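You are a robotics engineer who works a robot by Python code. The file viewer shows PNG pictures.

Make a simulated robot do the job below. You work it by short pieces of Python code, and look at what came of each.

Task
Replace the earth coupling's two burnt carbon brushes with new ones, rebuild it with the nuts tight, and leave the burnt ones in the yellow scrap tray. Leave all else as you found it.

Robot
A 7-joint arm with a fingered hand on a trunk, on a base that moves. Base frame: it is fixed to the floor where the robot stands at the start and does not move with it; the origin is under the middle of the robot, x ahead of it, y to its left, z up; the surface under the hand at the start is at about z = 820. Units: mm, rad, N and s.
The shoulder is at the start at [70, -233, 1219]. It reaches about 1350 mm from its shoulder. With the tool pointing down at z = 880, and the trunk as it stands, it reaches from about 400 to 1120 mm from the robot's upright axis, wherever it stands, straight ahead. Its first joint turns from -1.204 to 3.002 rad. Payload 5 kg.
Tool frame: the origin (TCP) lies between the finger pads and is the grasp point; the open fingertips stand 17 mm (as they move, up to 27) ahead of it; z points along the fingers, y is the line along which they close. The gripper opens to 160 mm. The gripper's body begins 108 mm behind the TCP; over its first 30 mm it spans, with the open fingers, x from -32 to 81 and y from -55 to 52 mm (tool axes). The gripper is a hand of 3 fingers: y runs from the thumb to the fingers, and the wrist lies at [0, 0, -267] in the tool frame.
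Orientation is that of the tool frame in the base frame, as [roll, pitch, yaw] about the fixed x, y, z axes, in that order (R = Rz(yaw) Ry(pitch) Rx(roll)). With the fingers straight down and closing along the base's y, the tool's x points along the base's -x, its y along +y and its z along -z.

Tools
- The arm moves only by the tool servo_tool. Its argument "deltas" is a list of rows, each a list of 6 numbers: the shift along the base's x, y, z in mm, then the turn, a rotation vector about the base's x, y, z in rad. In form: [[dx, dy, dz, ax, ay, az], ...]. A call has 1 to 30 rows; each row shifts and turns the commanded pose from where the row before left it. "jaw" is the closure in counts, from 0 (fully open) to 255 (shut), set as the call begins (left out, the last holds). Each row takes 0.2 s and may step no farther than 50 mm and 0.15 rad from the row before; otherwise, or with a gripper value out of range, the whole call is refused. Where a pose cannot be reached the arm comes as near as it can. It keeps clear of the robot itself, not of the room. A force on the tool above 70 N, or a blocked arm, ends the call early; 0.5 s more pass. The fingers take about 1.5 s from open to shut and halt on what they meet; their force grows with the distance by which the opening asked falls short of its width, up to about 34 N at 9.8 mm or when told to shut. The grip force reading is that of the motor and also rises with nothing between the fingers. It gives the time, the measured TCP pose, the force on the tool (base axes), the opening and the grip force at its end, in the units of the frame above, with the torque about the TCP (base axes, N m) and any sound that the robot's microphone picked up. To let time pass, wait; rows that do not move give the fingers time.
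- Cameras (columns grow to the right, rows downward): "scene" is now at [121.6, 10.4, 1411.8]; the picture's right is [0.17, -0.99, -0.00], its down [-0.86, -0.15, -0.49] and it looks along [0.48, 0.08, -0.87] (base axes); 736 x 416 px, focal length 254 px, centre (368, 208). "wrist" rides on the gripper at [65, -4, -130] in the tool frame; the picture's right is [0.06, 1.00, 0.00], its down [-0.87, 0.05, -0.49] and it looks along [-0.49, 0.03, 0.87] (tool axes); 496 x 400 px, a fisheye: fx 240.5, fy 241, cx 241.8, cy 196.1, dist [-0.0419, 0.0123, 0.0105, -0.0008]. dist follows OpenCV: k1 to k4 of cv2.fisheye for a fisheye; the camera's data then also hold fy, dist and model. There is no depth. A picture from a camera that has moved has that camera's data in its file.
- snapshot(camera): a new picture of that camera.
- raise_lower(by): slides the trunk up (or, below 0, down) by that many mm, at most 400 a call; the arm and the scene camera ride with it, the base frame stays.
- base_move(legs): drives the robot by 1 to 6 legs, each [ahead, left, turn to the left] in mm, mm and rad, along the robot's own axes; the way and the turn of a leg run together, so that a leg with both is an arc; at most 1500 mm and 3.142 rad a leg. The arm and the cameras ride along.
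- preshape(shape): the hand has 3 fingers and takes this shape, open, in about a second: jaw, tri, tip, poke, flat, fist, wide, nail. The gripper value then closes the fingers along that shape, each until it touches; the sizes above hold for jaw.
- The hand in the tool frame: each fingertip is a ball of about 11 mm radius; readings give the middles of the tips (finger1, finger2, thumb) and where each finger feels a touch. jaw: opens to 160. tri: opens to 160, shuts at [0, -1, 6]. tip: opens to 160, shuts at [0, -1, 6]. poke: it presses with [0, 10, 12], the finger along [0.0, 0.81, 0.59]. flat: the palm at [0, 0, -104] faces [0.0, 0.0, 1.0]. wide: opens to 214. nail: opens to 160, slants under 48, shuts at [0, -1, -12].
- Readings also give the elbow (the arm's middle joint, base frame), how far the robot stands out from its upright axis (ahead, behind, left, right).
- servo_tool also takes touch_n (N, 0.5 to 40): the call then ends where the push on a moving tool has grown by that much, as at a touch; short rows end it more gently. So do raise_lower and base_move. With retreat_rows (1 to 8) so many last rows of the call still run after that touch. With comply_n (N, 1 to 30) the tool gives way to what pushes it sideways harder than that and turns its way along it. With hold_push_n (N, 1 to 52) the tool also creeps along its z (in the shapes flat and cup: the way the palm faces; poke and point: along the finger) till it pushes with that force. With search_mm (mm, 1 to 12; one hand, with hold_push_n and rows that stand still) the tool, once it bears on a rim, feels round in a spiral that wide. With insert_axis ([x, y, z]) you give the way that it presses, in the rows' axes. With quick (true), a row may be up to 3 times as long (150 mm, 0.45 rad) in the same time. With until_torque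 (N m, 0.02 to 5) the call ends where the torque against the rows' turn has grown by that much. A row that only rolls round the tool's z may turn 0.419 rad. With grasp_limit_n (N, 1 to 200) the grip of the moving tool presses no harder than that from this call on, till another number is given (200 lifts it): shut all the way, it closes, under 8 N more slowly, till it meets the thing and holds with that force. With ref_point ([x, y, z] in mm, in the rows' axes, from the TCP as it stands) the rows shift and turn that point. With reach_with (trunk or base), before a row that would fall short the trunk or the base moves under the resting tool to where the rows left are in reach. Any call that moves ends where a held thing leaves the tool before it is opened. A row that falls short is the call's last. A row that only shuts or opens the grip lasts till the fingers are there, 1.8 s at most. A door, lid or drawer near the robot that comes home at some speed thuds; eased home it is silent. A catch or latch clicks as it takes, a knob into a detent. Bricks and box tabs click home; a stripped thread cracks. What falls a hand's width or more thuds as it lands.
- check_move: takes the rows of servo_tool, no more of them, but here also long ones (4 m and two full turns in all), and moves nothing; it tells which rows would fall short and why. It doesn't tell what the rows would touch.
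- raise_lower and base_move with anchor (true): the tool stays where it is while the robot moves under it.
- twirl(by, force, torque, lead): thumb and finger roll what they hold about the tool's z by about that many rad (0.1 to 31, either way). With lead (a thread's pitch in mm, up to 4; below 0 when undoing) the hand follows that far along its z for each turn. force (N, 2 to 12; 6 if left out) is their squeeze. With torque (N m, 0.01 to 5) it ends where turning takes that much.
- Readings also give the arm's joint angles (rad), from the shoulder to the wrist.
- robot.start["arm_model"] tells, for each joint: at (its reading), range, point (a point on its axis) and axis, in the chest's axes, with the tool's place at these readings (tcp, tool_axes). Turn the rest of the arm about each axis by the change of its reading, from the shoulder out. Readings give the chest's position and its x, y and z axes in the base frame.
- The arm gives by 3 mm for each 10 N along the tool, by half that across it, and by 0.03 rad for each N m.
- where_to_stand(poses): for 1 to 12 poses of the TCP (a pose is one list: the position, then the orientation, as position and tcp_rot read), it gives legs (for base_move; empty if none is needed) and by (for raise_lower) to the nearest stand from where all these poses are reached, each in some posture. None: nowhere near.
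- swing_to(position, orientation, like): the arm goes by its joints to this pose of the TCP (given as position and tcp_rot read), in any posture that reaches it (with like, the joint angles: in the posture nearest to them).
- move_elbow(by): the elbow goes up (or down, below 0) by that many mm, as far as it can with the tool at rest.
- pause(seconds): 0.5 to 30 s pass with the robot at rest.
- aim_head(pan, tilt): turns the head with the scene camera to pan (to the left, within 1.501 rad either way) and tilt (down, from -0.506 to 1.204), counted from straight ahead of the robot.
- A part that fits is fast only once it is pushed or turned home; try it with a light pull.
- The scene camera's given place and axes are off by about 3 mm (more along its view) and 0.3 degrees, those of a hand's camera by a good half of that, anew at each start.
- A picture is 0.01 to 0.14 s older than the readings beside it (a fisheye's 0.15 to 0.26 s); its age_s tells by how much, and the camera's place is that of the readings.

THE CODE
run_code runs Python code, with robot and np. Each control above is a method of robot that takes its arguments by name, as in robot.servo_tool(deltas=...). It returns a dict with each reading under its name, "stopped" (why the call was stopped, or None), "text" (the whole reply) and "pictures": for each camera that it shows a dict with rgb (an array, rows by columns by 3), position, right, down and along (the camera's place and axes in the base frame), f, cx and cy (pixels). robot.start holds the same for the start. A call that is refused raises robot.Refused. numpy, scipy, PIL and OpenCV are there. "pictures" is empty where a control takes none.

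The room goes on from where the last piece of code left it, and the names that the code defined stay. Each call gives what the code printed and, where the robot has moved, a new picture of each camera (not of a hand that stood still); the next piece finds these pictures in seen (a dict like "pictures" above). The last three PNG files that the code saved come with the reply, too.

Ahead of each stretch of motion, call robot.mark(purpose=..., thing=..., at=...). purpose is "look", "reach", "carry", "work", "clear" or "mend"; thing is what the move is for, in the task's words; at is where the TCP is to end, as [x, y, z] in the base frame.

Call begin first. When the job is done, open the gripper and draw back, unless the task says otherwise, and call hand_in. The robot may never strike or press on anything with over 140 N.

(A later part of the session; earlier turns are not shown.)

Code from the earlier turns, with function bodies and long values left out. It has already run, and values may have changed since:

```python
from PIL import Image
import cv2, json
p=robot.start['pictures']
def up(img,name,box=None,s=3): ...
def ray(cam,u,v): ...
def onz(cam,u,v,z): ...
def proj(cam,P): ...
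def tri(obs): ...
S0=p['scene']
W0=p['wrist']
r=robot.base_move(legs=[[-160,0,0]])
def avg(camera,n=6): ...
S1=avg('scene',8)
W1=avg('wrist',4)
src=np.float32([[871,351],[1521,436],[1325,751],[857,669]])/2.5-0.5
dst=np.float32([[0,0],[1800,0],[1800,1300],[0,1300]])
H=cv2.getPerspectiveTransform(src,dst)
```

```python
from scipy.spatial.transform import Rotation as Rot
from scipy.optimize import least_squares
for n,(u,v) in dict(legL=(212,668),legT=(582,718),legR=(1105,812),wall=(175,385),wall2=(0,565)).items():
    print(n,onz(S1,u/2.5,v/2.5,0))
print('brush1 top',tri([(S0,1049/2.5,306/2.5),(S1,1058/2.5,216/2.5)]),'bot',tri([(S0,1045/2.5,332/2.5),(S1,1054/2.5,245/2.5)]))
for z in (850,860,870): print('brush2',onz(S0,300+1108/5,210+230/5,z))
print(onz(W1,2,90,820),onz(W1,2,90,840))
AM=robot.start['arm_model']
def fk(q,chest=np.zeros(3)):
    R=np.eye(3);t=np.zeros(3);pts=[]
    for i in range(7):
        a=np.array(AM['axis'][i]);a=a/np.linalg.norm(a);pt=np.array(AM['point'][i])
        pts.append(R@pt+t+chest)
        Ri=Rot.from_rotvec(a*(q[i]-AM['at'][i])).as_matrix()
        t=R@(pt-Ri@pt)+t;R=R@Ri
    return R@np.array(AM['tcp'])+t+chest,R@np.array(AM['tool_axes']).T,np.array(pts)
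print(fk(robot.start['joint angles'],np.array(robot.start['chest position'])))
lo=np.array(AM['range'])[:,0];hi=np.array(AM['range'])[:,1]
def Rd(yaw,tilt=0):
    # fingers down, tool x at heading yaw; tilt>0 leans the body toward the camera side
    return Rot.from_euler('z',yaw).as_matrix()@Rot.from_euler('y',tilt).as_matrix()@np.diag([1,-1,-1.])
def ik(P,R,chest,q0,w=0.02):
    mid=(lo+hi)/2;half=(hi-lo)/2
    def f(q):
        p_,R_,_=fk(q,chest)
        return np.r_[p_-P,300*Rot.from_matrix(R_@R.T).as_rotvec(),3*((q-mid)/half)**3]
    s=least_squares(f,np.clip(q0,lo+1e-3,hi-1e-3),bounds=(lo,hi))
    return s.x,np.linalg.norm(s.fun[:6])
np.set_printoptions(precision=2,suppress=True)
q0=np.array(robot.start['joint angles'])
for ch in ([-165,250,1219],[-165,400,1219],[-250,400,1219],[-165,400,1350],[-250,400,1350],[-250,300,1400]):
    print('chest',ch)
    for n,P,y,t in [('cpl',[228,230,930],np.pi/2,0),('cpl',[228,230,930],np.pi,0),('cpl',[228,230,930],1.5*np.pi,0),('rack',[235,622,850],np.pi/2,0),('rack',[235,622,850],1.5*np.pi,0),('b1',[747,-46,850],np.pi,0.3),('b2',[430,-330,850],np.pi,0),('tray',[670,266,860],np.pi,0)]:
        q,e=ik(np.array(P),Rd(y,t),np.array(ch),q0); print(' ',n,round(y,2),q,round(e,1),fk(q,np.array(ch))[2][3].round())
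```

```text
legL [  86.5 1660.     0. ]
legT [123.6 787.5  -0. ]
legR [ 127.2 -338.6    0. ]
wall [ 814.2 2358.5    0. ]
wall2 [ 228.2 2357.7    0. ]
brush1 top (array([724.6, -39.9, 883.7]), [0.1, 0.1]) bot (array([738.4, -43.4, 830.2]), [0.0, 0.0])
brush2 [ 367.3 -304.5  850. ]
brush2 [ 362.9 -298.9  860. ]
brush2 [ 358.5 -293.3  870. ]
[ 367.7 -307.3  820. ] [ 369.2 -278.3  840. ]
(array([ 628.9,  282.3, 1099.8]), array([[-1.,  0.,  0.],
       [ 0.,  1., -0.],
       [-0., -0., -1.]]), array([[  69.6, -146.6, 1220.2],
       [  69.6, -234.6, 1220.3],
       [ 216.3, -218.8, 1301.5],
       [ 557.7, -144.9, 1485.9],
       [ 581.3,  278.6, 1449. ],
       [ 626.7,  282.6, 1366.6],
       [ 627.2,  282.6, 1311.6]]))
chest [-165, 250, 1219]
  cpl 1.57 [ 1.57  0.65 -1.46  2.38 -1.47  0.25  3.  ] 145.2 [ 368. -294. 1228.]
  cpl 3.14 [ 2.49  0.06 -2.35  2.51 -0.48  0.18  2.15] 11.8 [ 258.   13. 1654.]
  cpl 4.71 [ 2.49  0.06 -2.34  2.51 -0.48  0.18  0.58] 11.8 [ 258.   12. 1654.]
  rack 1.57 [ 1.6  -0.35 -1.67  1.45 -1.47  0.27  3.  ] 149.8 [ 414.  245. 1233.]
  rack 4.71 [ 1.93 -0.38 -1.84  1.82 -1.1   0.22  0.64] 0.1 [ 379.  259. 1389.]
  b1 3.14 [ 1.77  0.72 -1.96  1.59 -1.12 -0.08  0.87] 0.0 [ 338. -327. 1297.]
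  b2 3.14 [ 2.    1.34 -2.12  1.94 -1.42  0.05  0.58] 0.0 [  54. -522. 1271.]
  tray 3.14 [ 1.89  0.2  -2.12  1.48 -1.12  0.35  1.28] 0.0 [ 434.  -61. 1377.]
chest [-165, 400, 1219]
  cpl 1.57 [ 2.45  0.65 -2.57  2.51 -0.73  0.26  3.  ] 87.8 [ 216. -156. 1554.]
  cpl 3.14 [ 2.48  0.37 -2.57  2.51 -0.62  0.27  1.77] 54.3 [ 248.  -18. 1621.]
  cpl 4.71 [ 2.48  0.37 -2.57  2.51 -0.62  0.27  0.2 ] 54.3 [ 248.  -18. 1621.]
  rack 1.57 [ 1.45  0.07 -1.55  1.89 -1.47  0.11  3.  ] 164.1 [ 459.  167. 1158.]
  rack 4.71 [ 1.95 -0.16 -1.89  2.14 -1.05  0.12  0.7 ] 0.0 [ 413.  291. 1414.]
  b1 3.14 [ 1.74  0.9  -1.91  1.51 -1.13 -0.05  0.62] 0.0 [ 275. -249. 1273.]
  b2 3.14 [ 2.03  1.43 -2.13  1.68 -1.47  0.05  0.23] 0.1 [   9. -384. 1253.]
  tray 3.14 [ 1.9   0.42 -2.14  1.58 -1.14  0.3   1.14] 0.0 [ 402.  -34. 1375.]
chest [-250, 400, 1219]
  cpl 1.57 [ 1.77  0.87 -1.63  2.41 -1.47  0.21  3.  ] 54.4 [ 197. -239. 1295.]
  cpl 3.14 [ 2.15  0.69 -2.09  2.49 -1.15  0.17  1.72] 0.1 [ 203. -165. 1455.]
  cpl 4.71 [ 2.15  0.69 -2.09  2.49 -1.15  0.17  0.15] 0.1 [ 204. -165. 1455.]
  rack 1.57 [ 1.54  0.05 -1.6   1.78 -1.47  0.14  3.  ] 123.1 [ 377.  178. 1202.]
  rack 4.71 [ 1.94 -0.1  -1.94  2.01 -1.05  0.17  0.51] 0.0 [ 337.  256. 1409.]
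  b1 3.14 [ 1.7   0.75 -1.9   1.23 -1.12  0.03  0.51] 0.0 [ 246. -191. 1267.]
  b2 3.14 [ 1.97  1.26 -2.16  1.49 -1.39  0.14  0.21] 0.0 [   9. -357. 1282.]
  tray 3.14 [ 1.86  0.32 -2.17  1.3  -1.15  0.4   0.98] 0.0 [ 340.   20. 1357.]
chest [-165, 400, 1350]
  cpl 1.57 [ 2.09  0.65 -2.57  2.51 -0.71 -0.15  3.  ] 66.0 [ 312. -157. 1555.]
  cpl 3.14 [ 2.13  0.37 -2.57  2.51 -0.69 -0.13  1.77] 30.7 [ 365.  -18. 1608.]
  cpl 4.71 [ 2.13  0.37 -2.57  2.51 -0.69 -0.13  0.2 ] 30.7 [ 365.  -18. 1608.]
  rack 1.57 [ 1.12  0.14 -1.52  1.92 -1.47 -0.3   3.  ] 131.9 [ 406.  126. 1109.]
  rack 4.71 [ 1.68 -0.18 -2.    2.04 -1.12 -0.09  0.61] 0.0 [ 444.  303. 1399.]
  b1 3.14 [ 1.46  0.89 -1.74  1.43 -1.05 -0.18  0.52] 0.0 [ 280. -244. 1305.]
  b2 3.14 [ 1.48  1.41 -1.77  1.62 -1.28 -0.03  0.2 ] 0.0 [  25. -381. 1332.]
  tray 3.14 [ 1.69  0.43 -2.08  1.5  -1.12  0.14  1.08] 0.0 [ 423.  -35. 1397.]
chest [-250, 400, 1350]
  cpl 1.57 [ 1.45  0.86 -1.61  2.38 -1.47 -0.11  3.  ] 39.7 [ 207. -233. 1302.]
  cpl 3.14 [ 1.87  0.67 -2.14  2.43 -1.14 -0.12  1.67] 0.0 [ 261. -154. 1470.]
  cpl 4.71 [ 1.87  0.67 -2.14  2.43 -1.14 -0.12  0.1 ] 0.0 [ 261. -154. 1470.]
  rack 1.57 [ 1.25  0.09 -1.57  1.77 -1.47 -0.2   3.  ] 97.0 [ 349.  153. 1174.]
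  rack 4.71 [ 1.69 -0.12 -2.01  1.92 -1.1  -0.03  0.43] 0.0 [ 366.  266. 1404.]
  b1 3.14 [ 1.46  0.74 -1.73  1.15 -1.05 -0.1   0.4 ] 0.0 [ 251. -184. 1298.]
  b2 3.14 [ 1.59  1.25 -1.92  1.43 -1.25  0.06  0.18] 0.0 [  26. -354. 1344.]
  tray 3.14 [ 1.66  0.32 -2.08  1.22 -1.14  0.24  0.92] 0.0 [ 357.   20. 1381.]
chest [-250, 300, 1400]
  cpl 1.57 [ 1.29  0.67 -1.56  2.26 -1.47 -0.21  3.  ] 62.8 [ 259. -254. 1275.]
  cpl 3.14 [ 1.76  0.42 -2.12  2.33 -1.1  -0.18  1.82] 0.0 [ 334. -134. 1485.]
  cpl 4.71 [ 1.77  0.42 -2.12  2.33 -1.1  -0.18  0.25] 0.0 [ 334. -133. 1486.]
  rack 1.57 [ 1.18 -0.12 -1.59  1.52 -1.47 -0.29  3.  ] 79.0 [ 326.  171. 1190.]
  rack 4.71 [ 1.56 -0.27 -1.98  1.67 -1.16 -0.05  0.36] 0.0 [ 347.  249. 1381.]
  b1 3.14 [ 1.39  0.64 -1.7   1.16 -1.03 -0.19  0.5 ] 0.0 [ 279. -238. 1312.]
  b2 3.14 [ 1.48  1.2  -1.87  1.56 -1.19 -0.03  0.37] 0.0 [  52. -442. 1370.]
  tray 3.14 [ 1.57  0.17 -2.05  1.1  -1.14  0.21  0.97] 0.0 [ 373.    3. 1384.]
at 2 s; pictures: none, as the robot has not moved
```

```python
for ch in ([-320,300,1219],[-320,300,1320],[-300,350,1300],[-330,380,1300]):
    print('chest',ch)
    for n,P,y,t in [('cpl',[228,168,940],2.2,0),('cpl',[228,168,1050],np.pi,0),('cpl',[200,200,900],np.pi,0),('cpl',[228,230,1000],1.5*np.pi,0),('rack',[170,622,850],1.5*np.pi,0),('b1',[740,-46,850],np.pi,0.3),('b2',[367,-305,850],np.pi,0),('b2h',[367,-305,1130],np.pi,0),('tray',[670,266,860],np.pi,0)]:
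        q,e=ik(np.array(P),Rd(y,t),np.array(ch),q0); print(' ',n,round(y,2),q,round(e,1),fk(q,np.array(ch))[2][3].round())
print(Rd(np.pi,0.3))
print(robot.where_to_stand(poses=[[228,168,940,3.141,0,2.2],[228,168,1050,3.141,0,3.141],[170,622,850,3.141,0,-1.57],[720,-46,850,3.141,0,3.141],[367,-305,850,3.141,0,3.141]]))
```

```text
chest [-320, 300, 1219]
  cpl 2.2 [ 2.13  0.61 -2.07  2.32 -1.15  0.23  2.59] 0.0 [ 161. -225. 1461.]
  cpl 3.14 [ 2.33  0.61 -2.05  2.3  -1.16  0.45  1.63] 0.0 [ 102. -229. 1537.]
  cpl 3.14 [ 2.06  0.53 -2.07  2.36 -1.11  0.14  1.75] 0.0 [ 195. -187. 1442.]
  cpl 4.71 [ 2.22  0.49 -2.02  2.28 -1.11  0.36  0.17] 0.0 [ 160. -167. 1519.]
  rack 4.71 [ 1.92 -0.25 -1.91  1.8  -1.08  0.24  0.48] 0.0 [ 251.  241. 1393.]
  b1 3.14 [ 1.68  0.55 -1.91  1.05 -1.11  0.07  0.55] 0.0 [ 240. -196. 1265.]
  b2 3.14 [ 1.99  1.19 -2.17  1.7  -1.35  0.13  0.48] 0.0 [ -28. -441. 1299.]
  b2h 3.14 [ 2.61  0.98 -2.57  1.65 -1.47  0.49  0.43] 8.9 [ -62. -388. 1488.]
  tray 3.14 [ 1.8   0.07 -2.21  0.94 -1.18  0.55  0.9 ] 0.0 [ 297.   60. 1325.]
chest [-320, 300, 1320]
  cpl 2.2 [ 1.93  0.59 -2.1   2.29 -1.14  0.03  2.57] 0.0 [ 203. -219. 1477.]
  cpl 3.14 [ 2.15  0.6  -2.08  2.32 -1.14  0.25  1.65] 0.0 [ 156. -224. 1572.]
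  cpl 3.14 [ 1.86  0.51 -2.11  2.31 -1.11 -0.06  1.71] 0.0 [ 234. -179. 1451.]
  cpl 4.71 [ 2.05  0.47 -2.07  2.28 -1.1   0.16  0.17] 0.0 [ 210. -156. 1544.]
  rack 4.71 [ 1.72 -0.26 -1.95  1.74 -1.13  0.08  0.42] 0.0 [ 273.  248. 1389.]
  b1 3.14 [ 1.51  0.54 -1.79  0.98 -1.08 -0.04  0.47] 0.0 [ 244. -190. 1287.]
  b2 3.14 [ 1.71  1.19 -2.01  1.65 -1.26  0.03  0.45] 0.0 [ -16. -441. 1340.]
  b2h 3.14 [ 2.43  1.08 -2.45  1.69 -1.45  0.36  0.46] 0.0 [ -48. -416. 1520.]
  tray 3.14 [ 1.65  0.06 -2.14  0.85 -1.18  0.42  0.85] 0.0 [ 307.   63. 1346.]
chest [-300, 350, 1300]
  cpl 2.2 [ 1.99  0.7  -2.12  2.36 -1.16  0.04  2.52] 0.0 [ 182. -222. 1468.]
  cpl 3.14 [ 2.21  0.71 -2.1   2.38 -1.17  0.27  1.6 ] 0.0 [ 131. -226. 1555.]
  cpl 3.14 [ 1.91  0.62 -2.12  2.39 -1.13 -0.05  1.68] 0.0 [ 218. -184. 1442.]
  cpl 4.71 [ 2.1   0.58 -2.08  2.36 -1.12  0.18  0.14] 0.0 [ 195. -160. 1534.]
  rack 4.71 [ 1.78 -0.2  -1.96  1.89 -1.1   0.07  0.49] 0.0 [ 299.  262. 1400.]
  b1 3.14 [ 1.55  0.63 -1.8   1.06 -1.08 -0.02  0.45] 0.0 [ 240. -183. 1284.]
  b2 3.14 [ 1.75  1.26 -2.02  1.63 -1.3   0.04  0.36] 0.0 [ -31. -407. 1323.]
  b2h 3.14 [ 2.55  1.1  -2.57  1.65 -1.47  0.38  0.36] 1.8 [ -58. -374. 1509.]
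  tray 3.14 [ 1.7   0.18 -2.13  1.03 -1.16  0.39  0.89] 0.0 [ 320.   48. 1356.]
chest [-330, 380, 1300]
  cpl 2.2 [ 1.99  0.76 -2.13  2.3  -1.18  0.06  2.41] 0.0 [ 134. -217. 1459.]
  cpl 3.14 [ 2.22  0.76 -2.13  2.32 -1.2   0.28  1.48] 0.0 [  88. -216. 1546.]
  cpl 3.14 [ 1.91  0.69 -2.13  2.34 -1.15 -0.03  1.56] 0.0 [ 167. -187. 1435.]
  cpl 4.71 [ 2.1   0.63 -2.1   2.3  -1.14  0.19  0.03] 0.0 [ 151. -158. 1525.]
  rack 4.71 [ 1.78 -0.13 -1.98  1.9  -1.09  0.07  0.44] 0.0 [ 277.  257. 1404.]
  b1 3.14 [ 1.53  0.58 -1.79  0.89 -1.08  0.03  0.35] 0.0 [ 223. -130. 1275.]
  b2 3.14 [ 1.75  1.22 -2.03  1.51 -1.29  0.08  0.29] 0.0 [ -39. -367. 1326.]
  b2h 3.14 [ 2.47  1.07 -2.54  1.52 -1.47  0.4   0.27] 0.1 [ -63. -334. 1510.]
  tray 3.14 [ 1.68  0.16 -2.16  0.89 -1.18  0.44  0.79] 0.0 [ 293.   89. 1343.]
[[-0.96  0.    0.3 ]
 [ 0.    1.   -0.  ]
 [-0.3   0.   -0.96]]
{'stopped': None, 'text': 'legs: [[0.0, 75.0, 0.0], [0.0, 0.0, 0.262]]\nby: -100.0', 'legs': [[0.0, 75.0, 0.0], [0.0, 0.0, 0.262]], 'by': -100.0, 'pictures': {}}
at 2 s; pictures: scene, wrist
```

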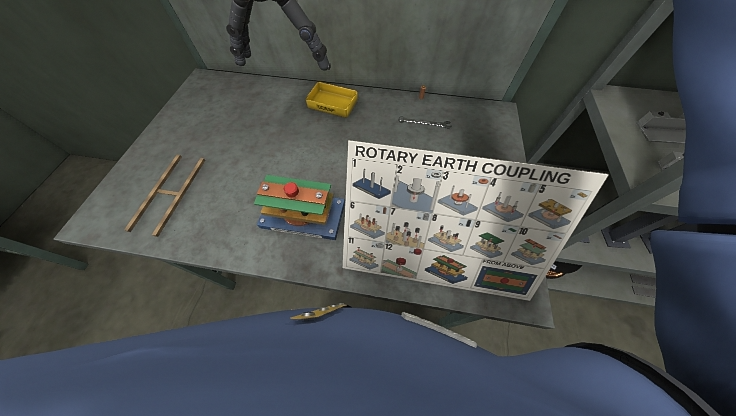

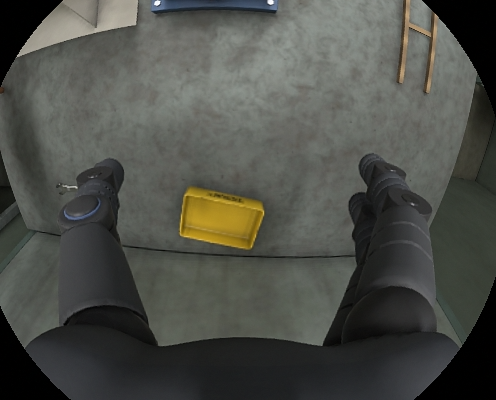

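```python
def show(r,keys=('stopped','position','tcp_rot','contact_force','moment','width','grip_force','shape','fingertips','joint angles','elbow')):
    global last
    last=r
    t=r['text']
    print('\n'.join(l for l in t.split('\n') if not l.startswith(('chest axes','stands out','head pan','trunk travel','robot x'))))
robot.mark(purpose="reach",thing="earth coupling (stand to work on it)",at=[463,285,1093])
r=robot.base_move(legs=[[-145,322,0]],anchor=True); show(r)
```

```text
time_s: 9.3
position: [463.6, 281.8, 1093.3]
tcp_rot: [3.141, -0.001, -3.133]
contact_force: [0.6, 0.0, 0.3]
moment: [-0.02, 0.03, 0.01]
width: 160.1
grip_force: 0.1
shape: jaw
fingertips: [[14.8, 90.7, 5.7], [-15.5, 89.3, 6.4], [-0.4, -91.4, 5.0]]
joint angles: [2.084, 0.37, -1.845, 1.648, -1.457, 0.466, 1.237]
elbow: [234.7, -81.9, 1474.2]
chest position: [-308.4, 310.3, 1218.6]
at 9 s; pictures: scene, wrist
```

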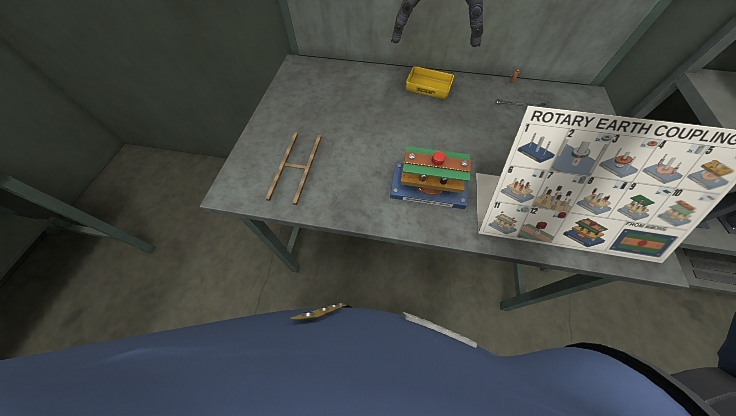

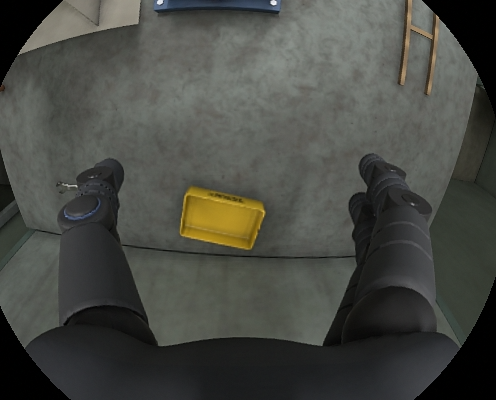

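```python
S2=avg('scene',6); W2=avg('wrist',3)
def crop(cam,name,box,s,grid=None,marks=None,gain=1.0):
    from PIL import ImageDraw
    a=cam['rgb'] if gain==1 else np.clip(255*(cam['rgb']/255.)**(1/gain),0,255).astype(np.uint8)
    im=Image.fromarray(a).crop(box); im=im.resize((im.width*s,im.height*s),Image.BICUBIC)
    d=ImageDraw.Draw(im)
    if grid:
        for u in range(-(-box[0]//grid)*grid,box[2],grid):
            X=(u-box[0]+.5)*s; d.line([(X,0),(X,8)],fill='yellow'); d.text((X+2,8),str(u),fill='yellow')
        for v in range(-(-box[1]//grid)*grid,box[3],grid):
            Y=(v-box[1]+.5)*s; d.line([(0,Y),(8,Y)],fill='yellow'); d.text((10,Y-4),str(v),fill='yellow')
    if marks is not None:
        for P in marks:
            P=np.array(P)
            uv=np.atleast_2d(proj(cam,P)); pts=[((u-box[0]+.5)*s,(v-box[1]+.5)*s) for u,v in uv]
            if len(pts)==1:
                X,Y=pts[0]; d.line([(X-5,Y),(X+5,Y)],fill='cyan'); d.line([(X,Y-5),(X,Y+5)],fill='cyan')
            else: d.line(pts,fill='cyan')
    if name: im.save(name)
    return im
crop(S2,'a.png',(380,135,490,220),12,10)
crop(S2,'b.png',(255,125,335,215),12,10)
crop(S2,'c.png',(390,55,560,120),9,10)
```

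```text
at 9 s; pictures: a.png, b.png, c.png
```

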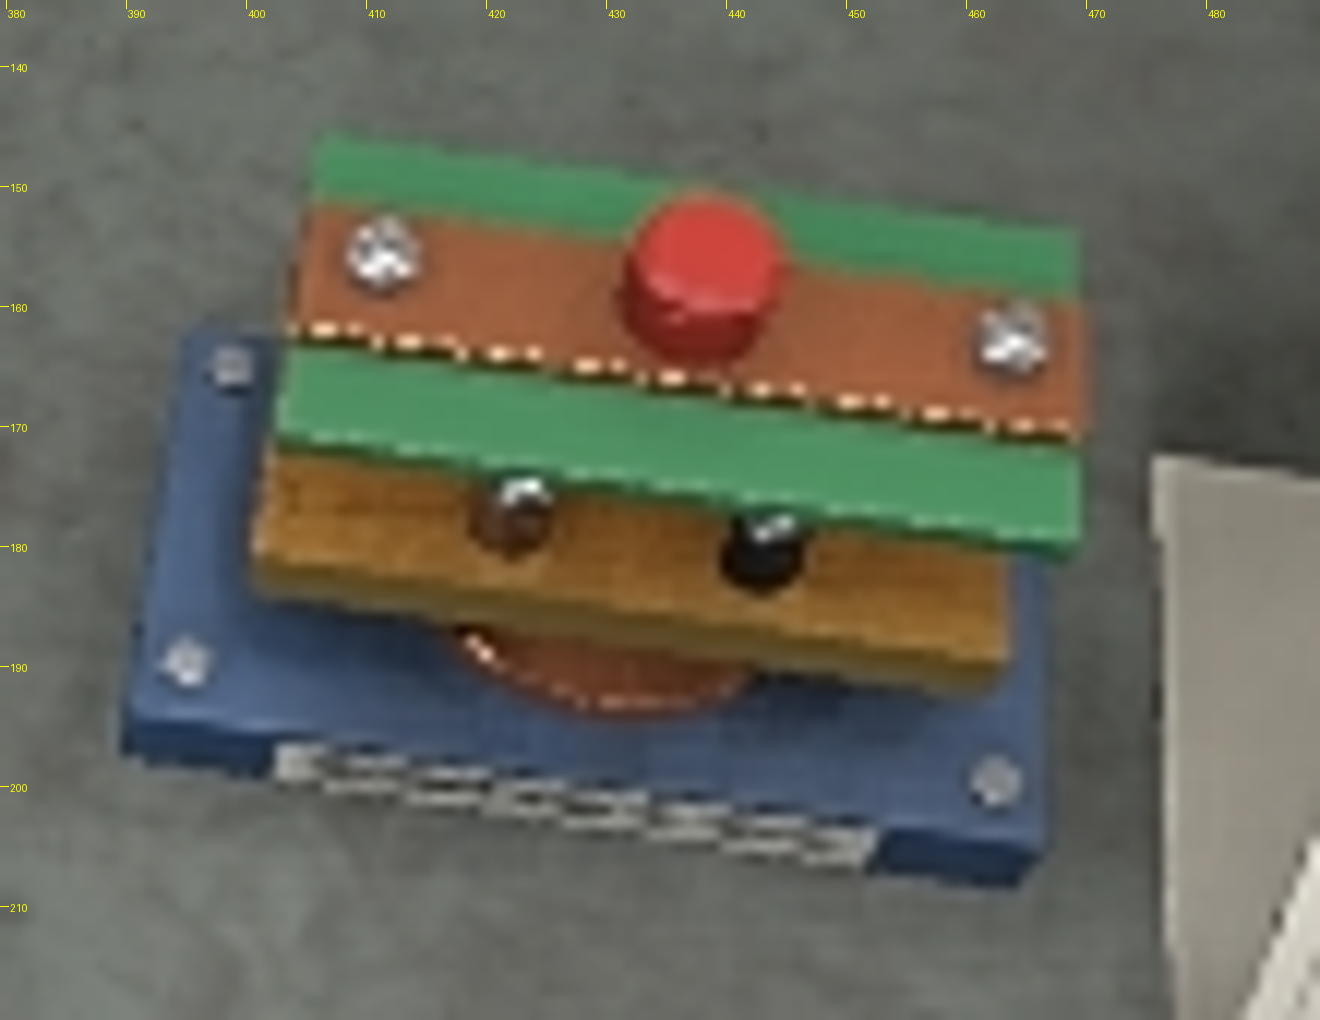

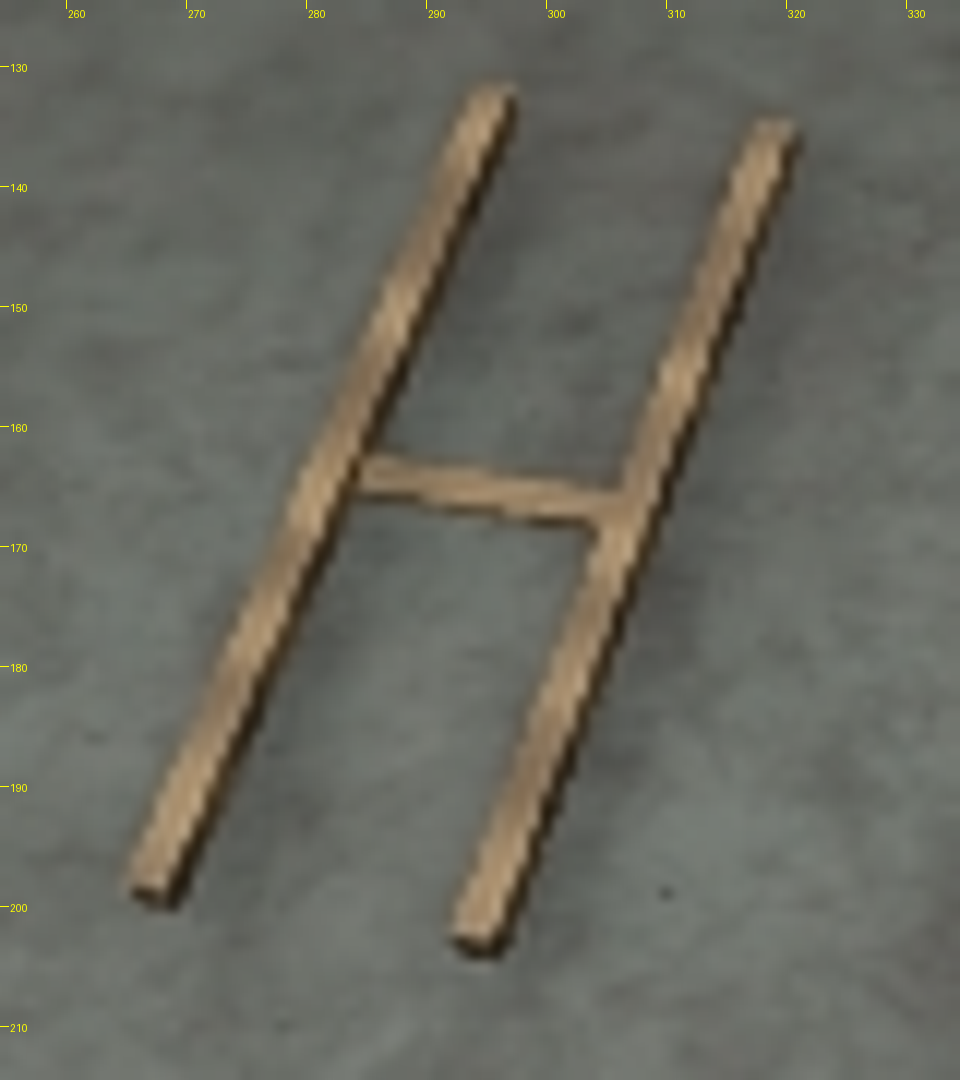

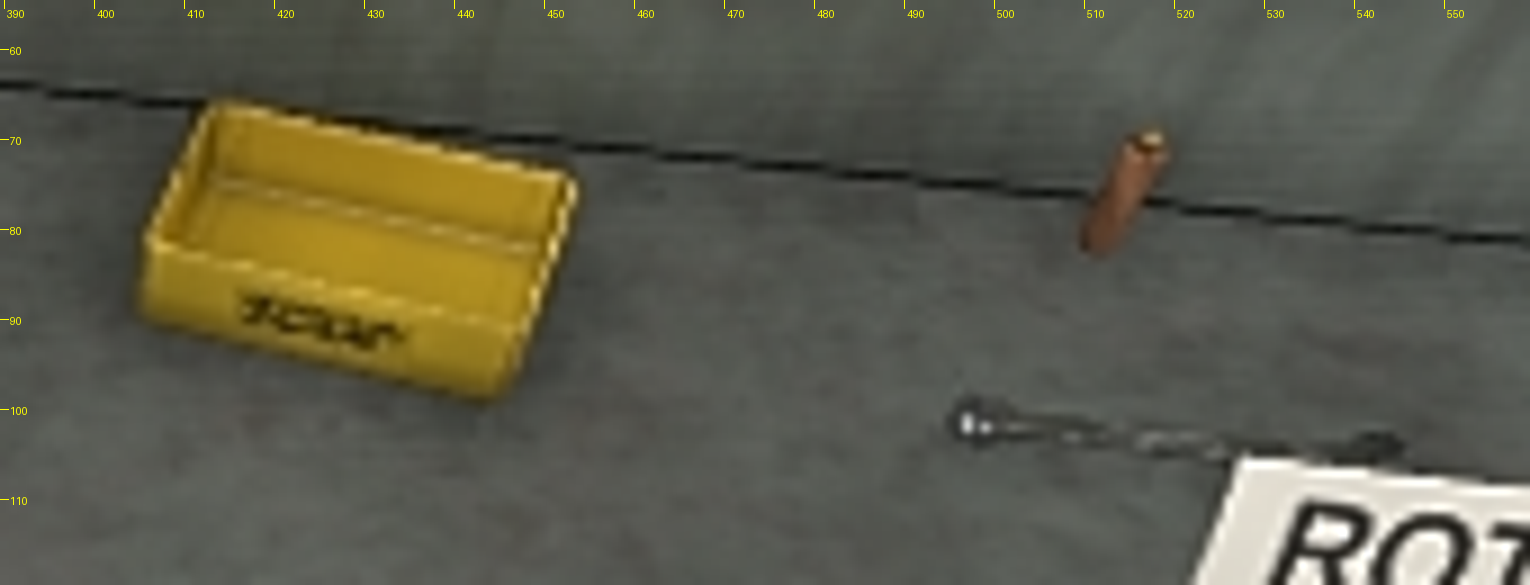

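```python
c0=lambda u,v:(S0,200+u/8,220+v/8)
c1=lambda u,v:(S1,245+u/12,165+v/12)
c2=lambda u,v:(S2,380+u/12,135+v/12)
pts=dict(gBL=[(293,170),(252,117),(316,130)],gBR=[(886,270),(1035,230),(1080,232)],gFL=[(155,482),(105,467),(272,435)],gFR=[(790,600),(930,585),(1080,545)],
 cFL=[(186,378),(143,348),(288,326)],cFR=[(813,488),(955,468),(1088,430)],cBL=[(243,248),(203,200),(305,203)],cBR=[(853,355),(1002,312),(1088,300)],
 cap=[(490,350),(548,280),(706,250)],nL=[(265,318),(243,266),(383,256)],nR=[(765,405),(887,360),(1012,342)],
 yFL=[(235,517),(188,572),(250,550)],yFR=[(835,632),(968,688),(1008,662)],boltFL=[(267,558),(206,665),(186,661)],boltFR=[(895,674),(1035,796),(995,780)])
for k,v in pts.items(): print(k,tri([c0(*v[0]),c1(*v[1]),c2(*v[2])]))
print('brFL',tri([c1(463,548),c2(512,530)]),'brFR',tri([c1(715,585),c2(762,562)]))
r2=lambda u,v:(S2,255+u/12,125+v/12)
print('rack',tri([(S0,198/2.5,748/2.5),(S1,320/2.5,574/2.5),r2(152,885)]),tri([(S0,275/2.5,764/2.5),(S1,387/2.5,585/2.5),r2(476,935)]),tri([(S0,362/2.5,509/2.5),(S1,446/2.5,388/2.5),r2(492,85)]),tri([(S0,429/2.5,519/2.5),(S1,504/2.5,396/2.5),r2(776,118)]))
t2=lambda u,v:(S2,390+u/9,55+v/9)
print('tray',[tri([(S0,a/2.5,b/2.5),t2(c,d)]) for a,b,c,d in [(760,290,215,102),(868,316,576,178),(838,372,525,325),(724,340,146,240)]])
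print('b1',tri([(S0,1049/2.5,306/2.5),(S1,1058/2.5,216/2.5),t2(1148,148)]),tri([(S0,1045/2.5,331/2.5),(S1,1054/2.5,244/2.5),t2(1100,245)]))
```

```text
gBL (array([267.19, 307.91, 930.1 ]), [1.1, 1.0, 0.7])
gBR (array([266.61, 150.73, 930.64]), [0.1, 0.5, 0.4])
gFL (array([188.2 , 307.98, 927.37]), [0.5, 0.5, 0.6])
gFR (array([187.93, 151.17, 929.44]), [0.6, 0.4, 0.4])
cFL (array([211.6 , 308.08, 932.7 ]), [0.2, 0.8, 0.7])
cFR (array([211.24, 151.53, 934.67]), [0.4, 1.2, 0.8])
cBL (array([244.39, 308.39, 933.51]), [0.4, 0.5, 0.1])
cBR (array([243.62, 151.07, 936.02]), [0.3, 0.4, 0.6])
cap (array([226.9 , 229.63, 952.54]), [0.9, 1.0, 1.8])
nL (array([227.28, 291.57, 939.98]), [0.3, 0.3, 0.2])
nR (array([227.46, 167.45, 939.53]), [0.5, 0.4, 0.2])
yFL (array([188.62, 308.06, 887.14]), [0.3, 1.1, 0.8])
yFR (array([188.62, 150.78, 886.55]), [1.1, 0.2, 1.0])
boltFL (array([185.17, 317.52, 848.21]), [0.5, 0.4, 0.4])
boltFR (array([185.22, 141.74, 848.27]), [0.2, 0.4, 0.5])
brFL (array([200.45, 254.71, 891.28]), [0.7, 0.7]) brFR (array([200.23, 203.29, 892.68]), [0.8, 0.8])
rack (array([111.37, 653.96, 827.63]), [0.3, 0.4, 0.3]) (array([110.85, 577.15, 829.67]), [0.4, 0.8, 0.5]) (array([356.6 , 652.87, 832.23]), [0.9, 0.8, 1.4]) (array([356.16, 575.63, 833.96]), [1.9, 2.0, 1.6])
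tray [(array([722.21, 318.76, 859.05]), [1.3, 1.3]), (array([699.87, 174.77, 858.13]), [0.3, 0.3]), (array([608.48, 191.39, 855.61]), [1.0, 1.0]), (array([633.96, 337.2 , 856.34]), [0.7, 0.7])]
b1 (array([741.29, -41.16, 870.  ]), [0.7, 1.9, 1.2]) (array([744.02, -43.63, 826.66]), [0.1, 0.7, 0.6])
at 9 s; pictures: none, as the robot has not moved
```

```python
def Rof(r): return Rot.from_euler('xyz',r['tcp_rot']).as_matrix()
def Pof(r): return np.array(r['position'],float)
def J(w): return int(np.clip(round(255*(1-w/160.)),0,255))
def rows_to(way,R=None,step=40.,rstep=0.13,ease=True,P0=None,R0=None,round_=25.,rspan=(0,1)):
    """smooth path through way points (corners rounded), turning to R on the way"""
    P0=Pof(last) if P0 is None else np.array(P0,float); R0=Rof(last) if R0 is None else R0
    W=[P0]+[np.array(w,float) for w in way]
    dense=[W[0]]
    for i in range(1,len(W)-1):
        a,b,c=W[i-1],W[i],W[i+1]
        la,lc=np.linalg.norm(a-b),np.linalg.norm(c-b)
        rr=min(round_,la*.5,lc*.5)
        if rr<1e-6: dense.append(b); continue
        A=b+(a-b)/la*rr;C=b+(c-b)/lc*rr
        for t in np.linspace(0,1,9): dense.append((1-t)**2*A+2*t*(1-t)*b+t*t*C)
    dense.append(W[-1]); dense=np.array(dense)
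    s=np.r_[0,np.cumsum(np.linalg.norm(np.diff(dense,axis=0),axis=1))];L=s[-1]
    if R is None: rv=np.zeros(3)
    elif np.shape(R)==(3,): rv=np.array(R,float)
    else: rv=Rot.from_matrix(R@R0.T).as_rotvec()
    for n in range(1,200):
        w=np.ones(n)
        if ease and n>=3:
            w[0]=.5;w[-1]=.4
            if n>=6: w[1]=.85;w[-2]=.75;w[0]=.4;w[-1]=.3
        f=np.r_[0,np.cumsum(w)/w.sum()]
        g=np.clip((f-rspan[0])/(rspan[1]-rspan[0]),0,1)
        if L*np.diff(f).max()<=step and np.linalg.norm(rv)*np.diff(g).max()<=rstep: break
    pts=np.stack([np.interp(f*L,s,dense[:,k]) for k in range(3)],1) if L>1e-9 else np.tile(P0,(n+1,1))
    return [[float(x) for x in np.r_[pts[i+1]-pts[i],rv*(g[i+1]-g[i])]] for i in range(n)]
def go(way,R=None,w=None,step=40.,rstep=0.13,still=0,ease=True,round_=25.,rspan=(0,1),quiet=False,**kw):
    global last
    rows=rows_to(way,R,step,rstep,ease,round_=round_,rspan=rspan)+[[0.]*6]*still
    if w is not None: kw['jaw']=J(w)
    while rows:
        r=robot.servo_tool(deltas=rows[:30],**kw); rows=rows[30:]; last=r
        if r['stopped']: break
    if not quiet: show(r)
    return r
def wpic(n=3):
    c=avg('wrist',n); c['P']=Pof(last); c['R']=Rof(last); c['tips']=last.get('fingertips'); return c
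C=np.array([227.5,229.5])
robot.mark(purpose="reach",thing="red cap of the earth coupling",at=[227.5,229.5,938])
show(robot.preshape(shape='tri'))
go([[250,232,1060],[227.5,229.5,1030]],Rd(np.pi),w=60)
W3=wpic(); crop(W3,'a.png',(0,0,496,400),3,20)
```

```text
time_s: 10.2
position: [463.3, 281.7, 1093.6]
tcp_rot: [3.141, -0.001, -3.133]
contact_force: [-0.4, -0.3, 0.3]
moment: [-0.01, 0.01, -0.02]
width: 160.1
grip_force: 0.1
shape: tri
fingertips: [[14.8, 90.7, 5.7], [-15.5, 89.3, 6.4], [-0.4, -91.4, 5.0]]
joint angles: [2.084, 0.37, -1.845, 1.648, -1.457, 0.466, 1.239]
elbow: [234.7, -81.9, 1474.2]
chest position: [-308.5, 310.1, 1218.6]
time_s: 13.1
position: [227.7, 230.8, 1031.3]
tcp_rot: [3.141, -0.001, -3.141]
contact_force: [-0.1, -0.3, -0.4]
moment: [-0.03, 0.02, 0.01]
width: 60.0
grip_force: 0.0
shape: tri
fingertips: [[14.3, 39.8, 6.5], [-14.0, 39.9, 6.3], [0.3, -42.4, 5.6]]
joint angles: [2.262, 0.538, -1.963, 2.316, -1.162, 0.417, 1.756]
elbow: [156.0, -175.2, 1526.2]
joints allow a turn about the tool's z of: [1.222, -4.712]
chest position: [-309.4, 308.8, 1219.9]
at 13 s; pictures: scene, wrist, a.png
```

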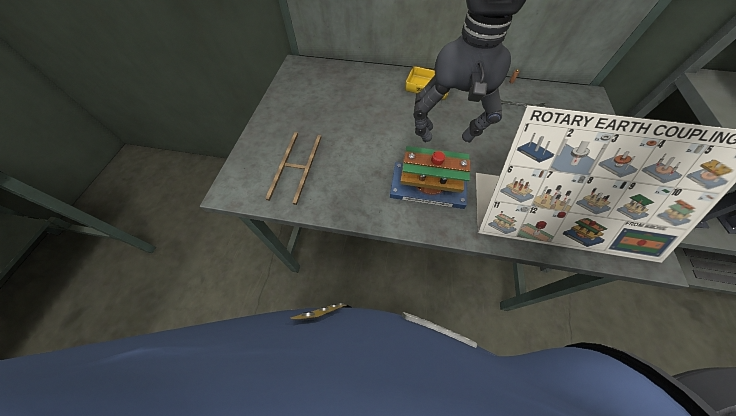

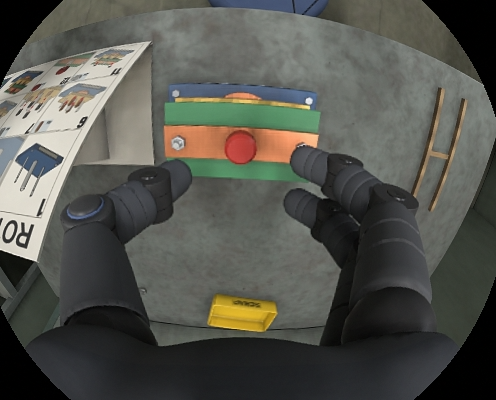

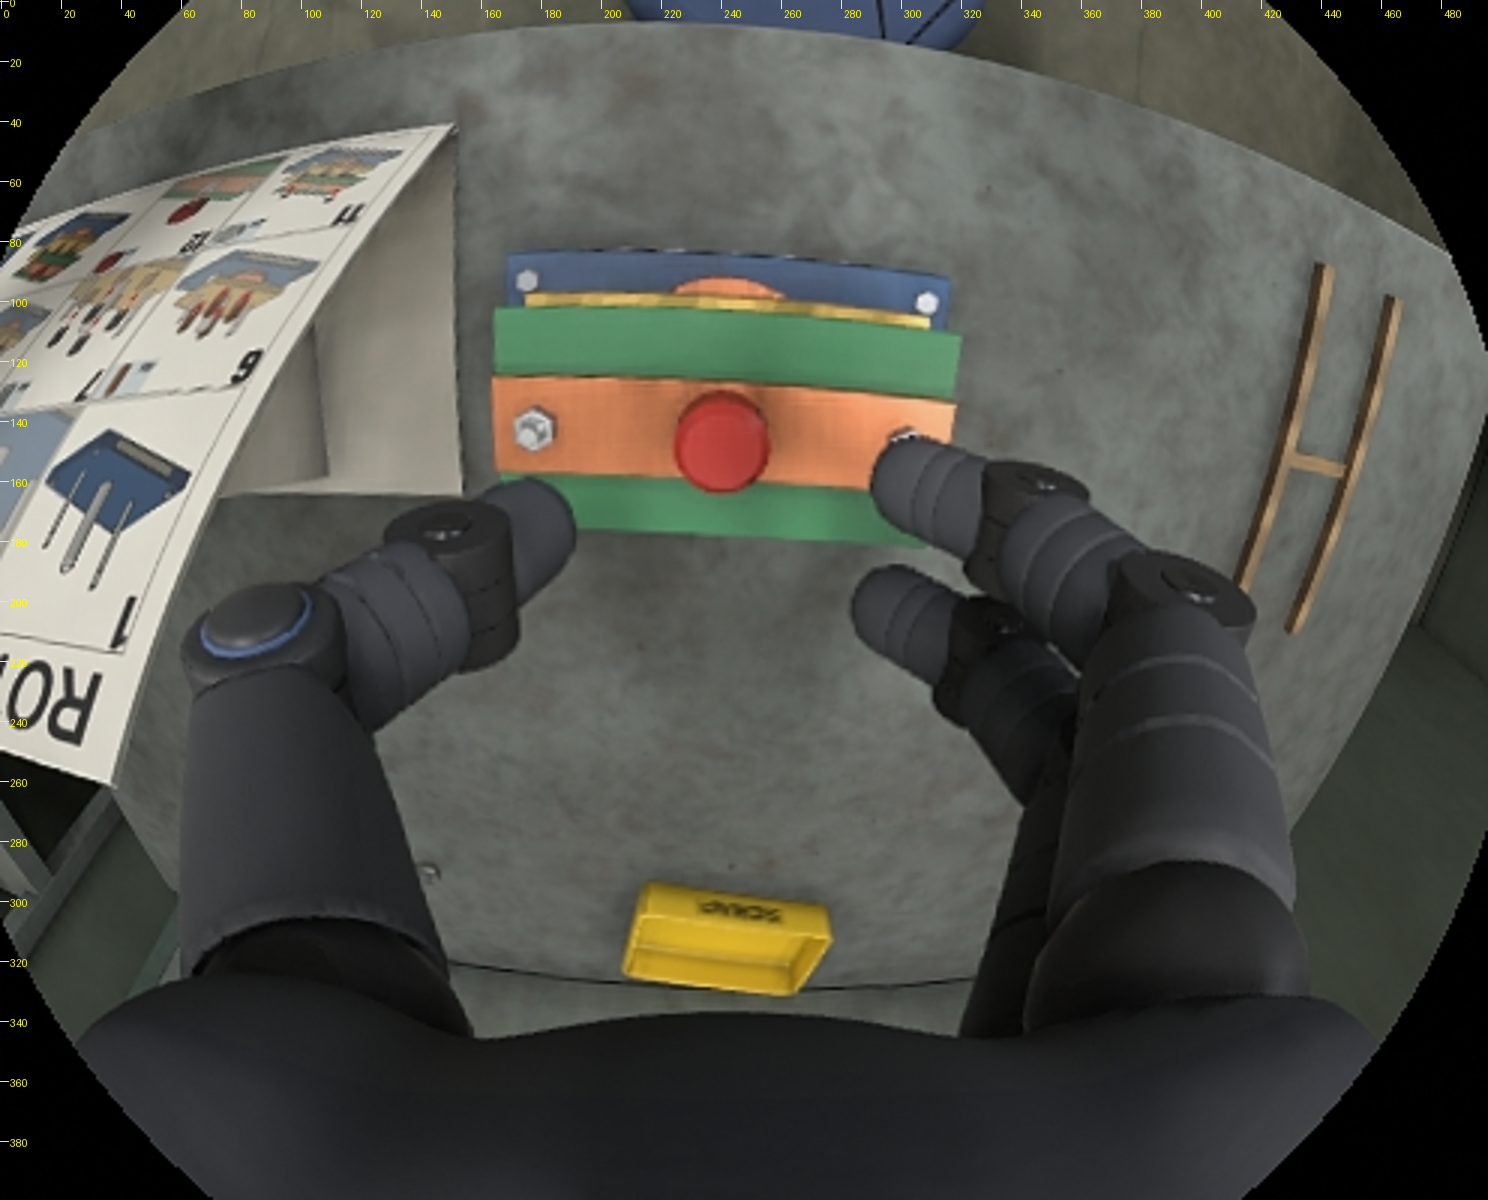

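```python
np.set_printoptions(precision=3,suppress=True)
for c in (W3,):
    print(c['R'].T@(np.array(c['position'])-c['P']),c['R'].T@np.array([c['right'],c['down'],c['along']]).T)
def circ(c,r,n=36): 
    t=np.linspace(0,2*np.pi,n+1); return np.array(c)+r*np.stack([np.cos(t),np.sin(t),0*t],1)
def ball(cam,c,r,n=36):
    d=np.array(c)-cam['position'];L=np.linalg.norm(d);d/=L
    a=np.cross(d,[1,0,0.]);a/=np.linalg.norm(a);b=np.cross(d,a);t=np.linspace(0,2*np.pi,n+1)
    rr=r*np.sqrt(1-(r/L)**2); return np.array(c)-d*r*r/L+rr*(np.outer(np.cos(t),a)+np.outer(np.sin(t),b))
def rect(cx,cy,hx,hy,z,n=12,ang=0):
    Q=np.array([[-hx,-hy],[hx,-hy],[hx,hy],[-hx,hy],[-hx,-hy]]);o=[]
    for i in range(4):
        for t in np.linspace(0,1,n): o.append(Q[i]*(1-t)+Q[i+1]*t)
    o=np.array(o)@np.array([[np.cos(ang),np.sin(ang)],[-np.sin(ang),np.cos(ang)]])+[cx,cy]
    return np.c_[o,np.full(len(o),z)]
def tipballs(c,r=11): return [ball(c,c['P']+c['R']@np.array(t),r) for t in c['tips']]
m=tipballs(W3)+[rect(*C,39.5,78.5,929.5),rect(*C,16,78.5,934),circ([*C,952.5],14),[227.5,167.5,940],[227.5,291.5,940]]
crop(W3,'a.png',(150,75,340,225),8,10,m)
crop(W3,'b.png',(160,120,200,165),24,5)
```

```text
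[  65.435   -5.884 -131.138] [[ 0.061 -0.87  -0.489]
 [ 0.998  0.053  0.03 ]
 [ 0.    -0.49   0.872]]
at 13 s; pictures: a.png, b.png
```

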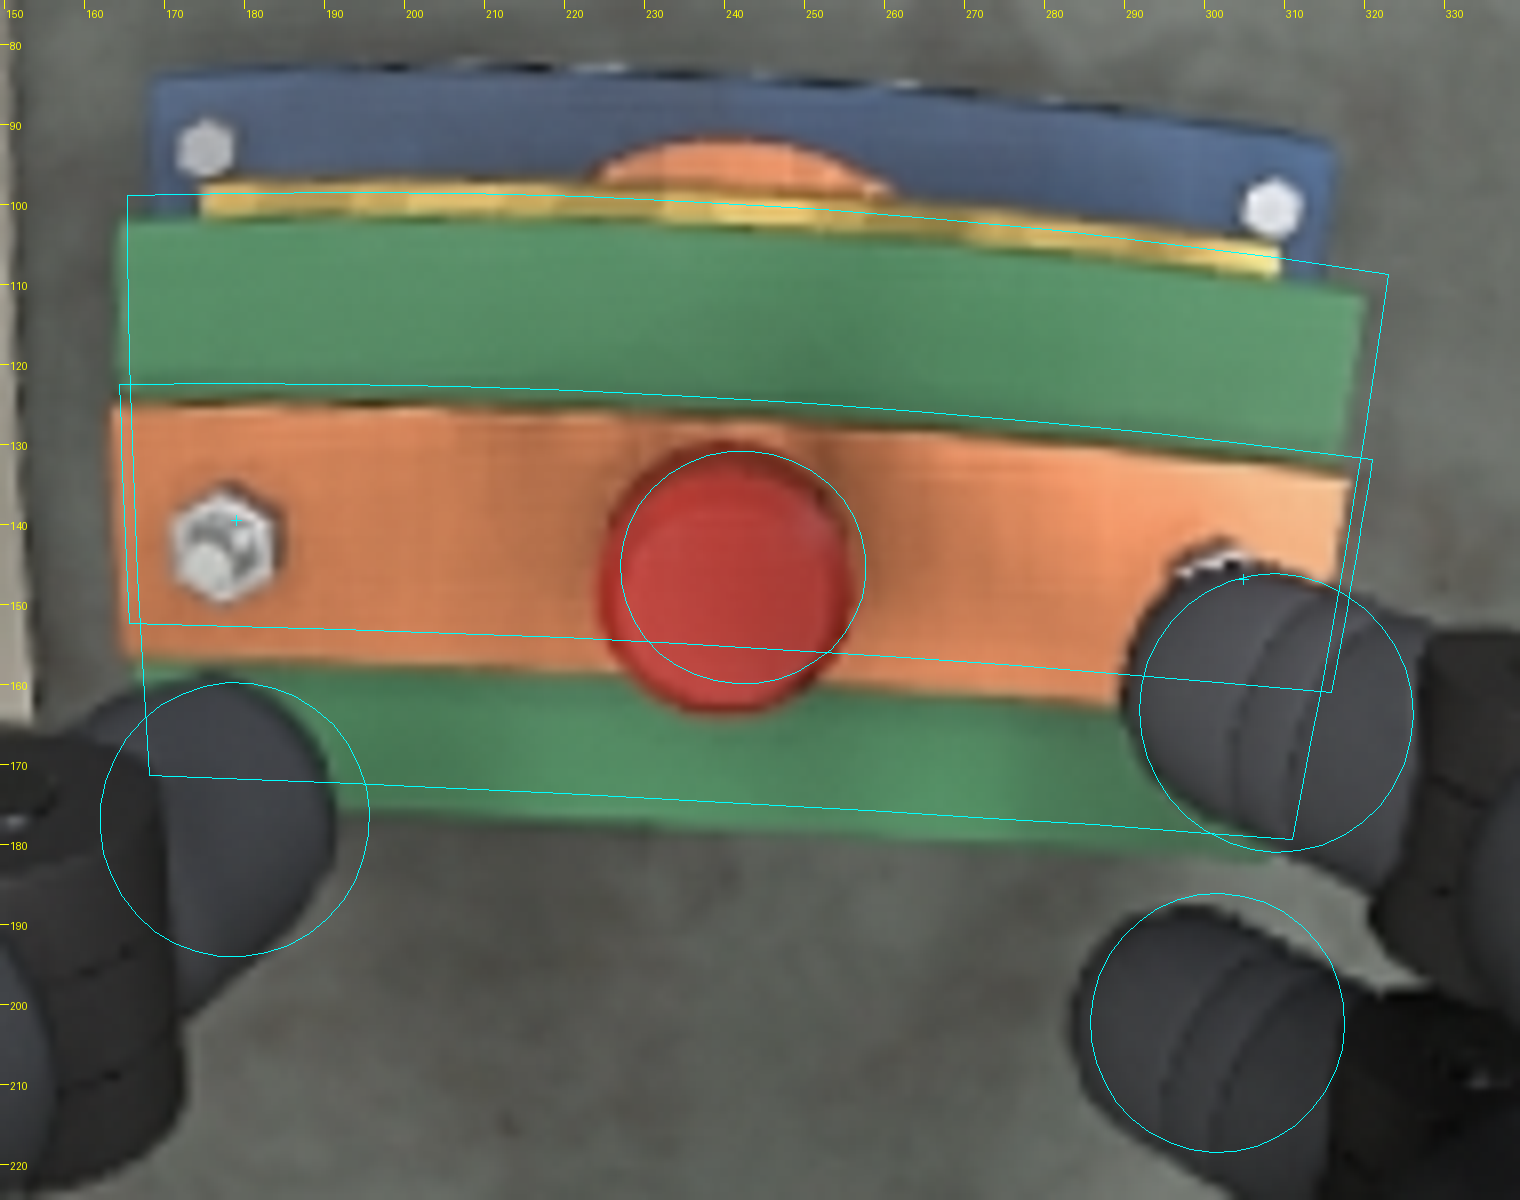

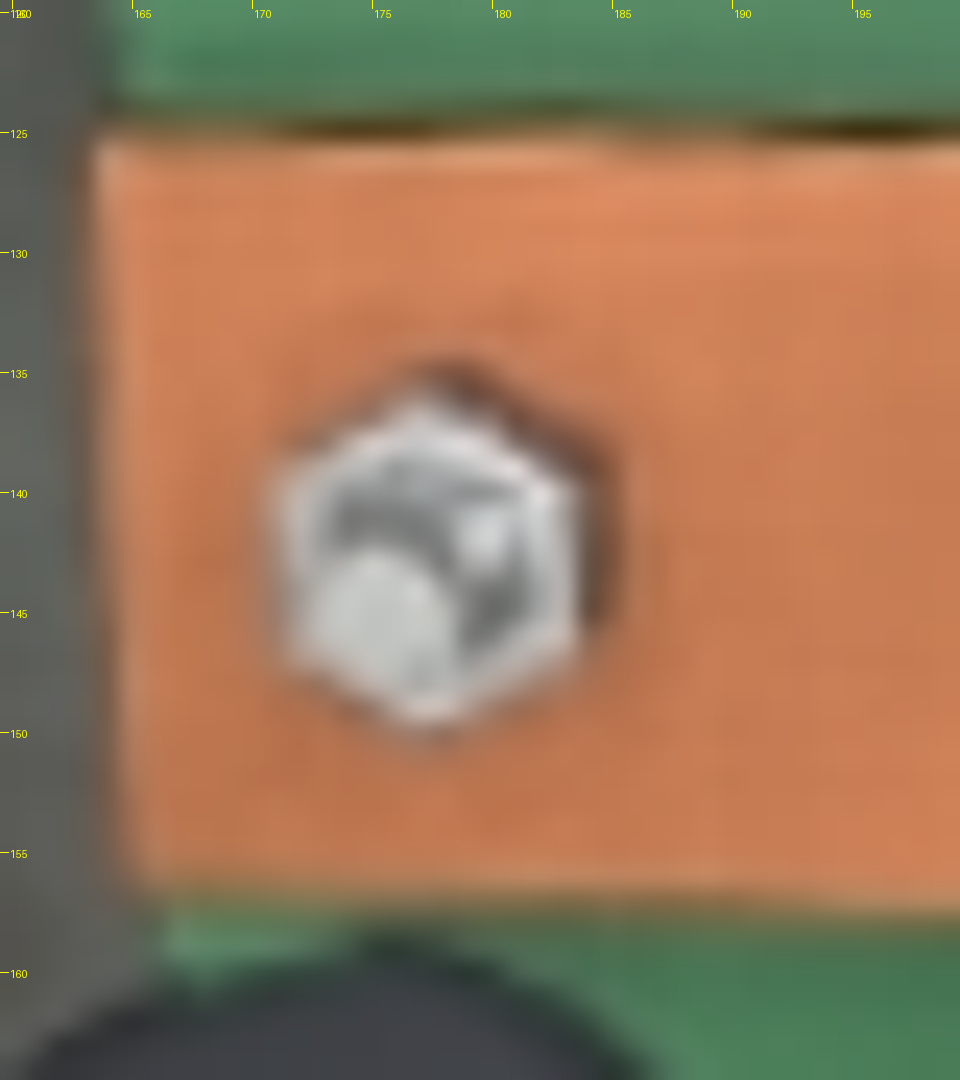

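```python
for c,P,e in ((W0,[633.0,283.1,1093.1],[3.141,-.002,3.141]),(W1,[463.1,284.9,1093.0],[3.14,0,3.141]),(W2,[463.6,281.8,1093.3],[3.141,-.001,-3.133]),(W3,[227.7,230.8,1031.3],[3.141,-.001,-3.141])):
    R=Rot.from_euler('xyz',e).as_matrix()
    print(c['position'],R.T@(np.array(c['position'])-P),(R.T@np.array([c['right'],c['down'],c['along']]).T).T.ravel())
s=robot.snapshot(camera='wrist'); print({k:v for k,v in s.items() if k!='pictures'}); print({k:v for k,v in s['pictures']['wrist'].items() if k!='rgb'})
print(last.keys())
print(seen['scene']['position'],S2['position'])
```

```text
[ 569.1  279.3 1223.5] [  64.158   -3.761 -130.274] [ 0.063  0.998 -0.    -0.87   0.055 -0.491 -0.49   0.031  0.871]
[ 399.1  278.6 1224.4] [  63.996   -6.129 -131.41 ] [ 0.062  0.998  0.001 -0.869  0.055 -0.492 -0.491  0.03   0.871]
[ 398.7  275.6 1223.7] [  65.081   -5.565 -130.338] [ 0.063  0.998 -0.001 -0.87   0.054 -0.49  -0.488  0.032  0.872]
[ 162.4  224.8 1162.5] [  65.435   -5.884 -131.138] [ 0.061  0.998  0.    -0.87   0.053 -0.49  -0.489  0.03   0.872]
{'stopped': None, 'text': 'taken', 'taken': ''}
{'position': array([ 162.4,  224.8, 1162.5]), 'right': array([-0.062,  0.998,  0.001]), 'down': array([0.871, 0.054, 0.489]), 'along': array([ 0.488,  0.031, -0.872]), 'f': 240.5, 'cx': 241.8, 'cy': 196.1, 'fy': 241.0, 'dist': array([-0.042,  0.012,  0.011, -0.001]), 'model': 'fisheye', 'age_s': 0.172}
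dict_keys(['stopped', 'text', 'time_s', 'position', 'tcp_rot', 'contact_force', 'moment', 'width', 'grip_force', 'shape', 'fingertips', 'joint angles', 'elbow', "joints allow a turn about the tool's z of", 'trunk travel left (down, up)', 'robot x, y, heading', 'stands out', 'chest position', 'chest axes', 'head pan, tilt', 'pictures'])
[-193.7  320.7 1411.7] [-192.   321.7 1411.8]
at 13 s; pictures: none, as the robot has not moved
```

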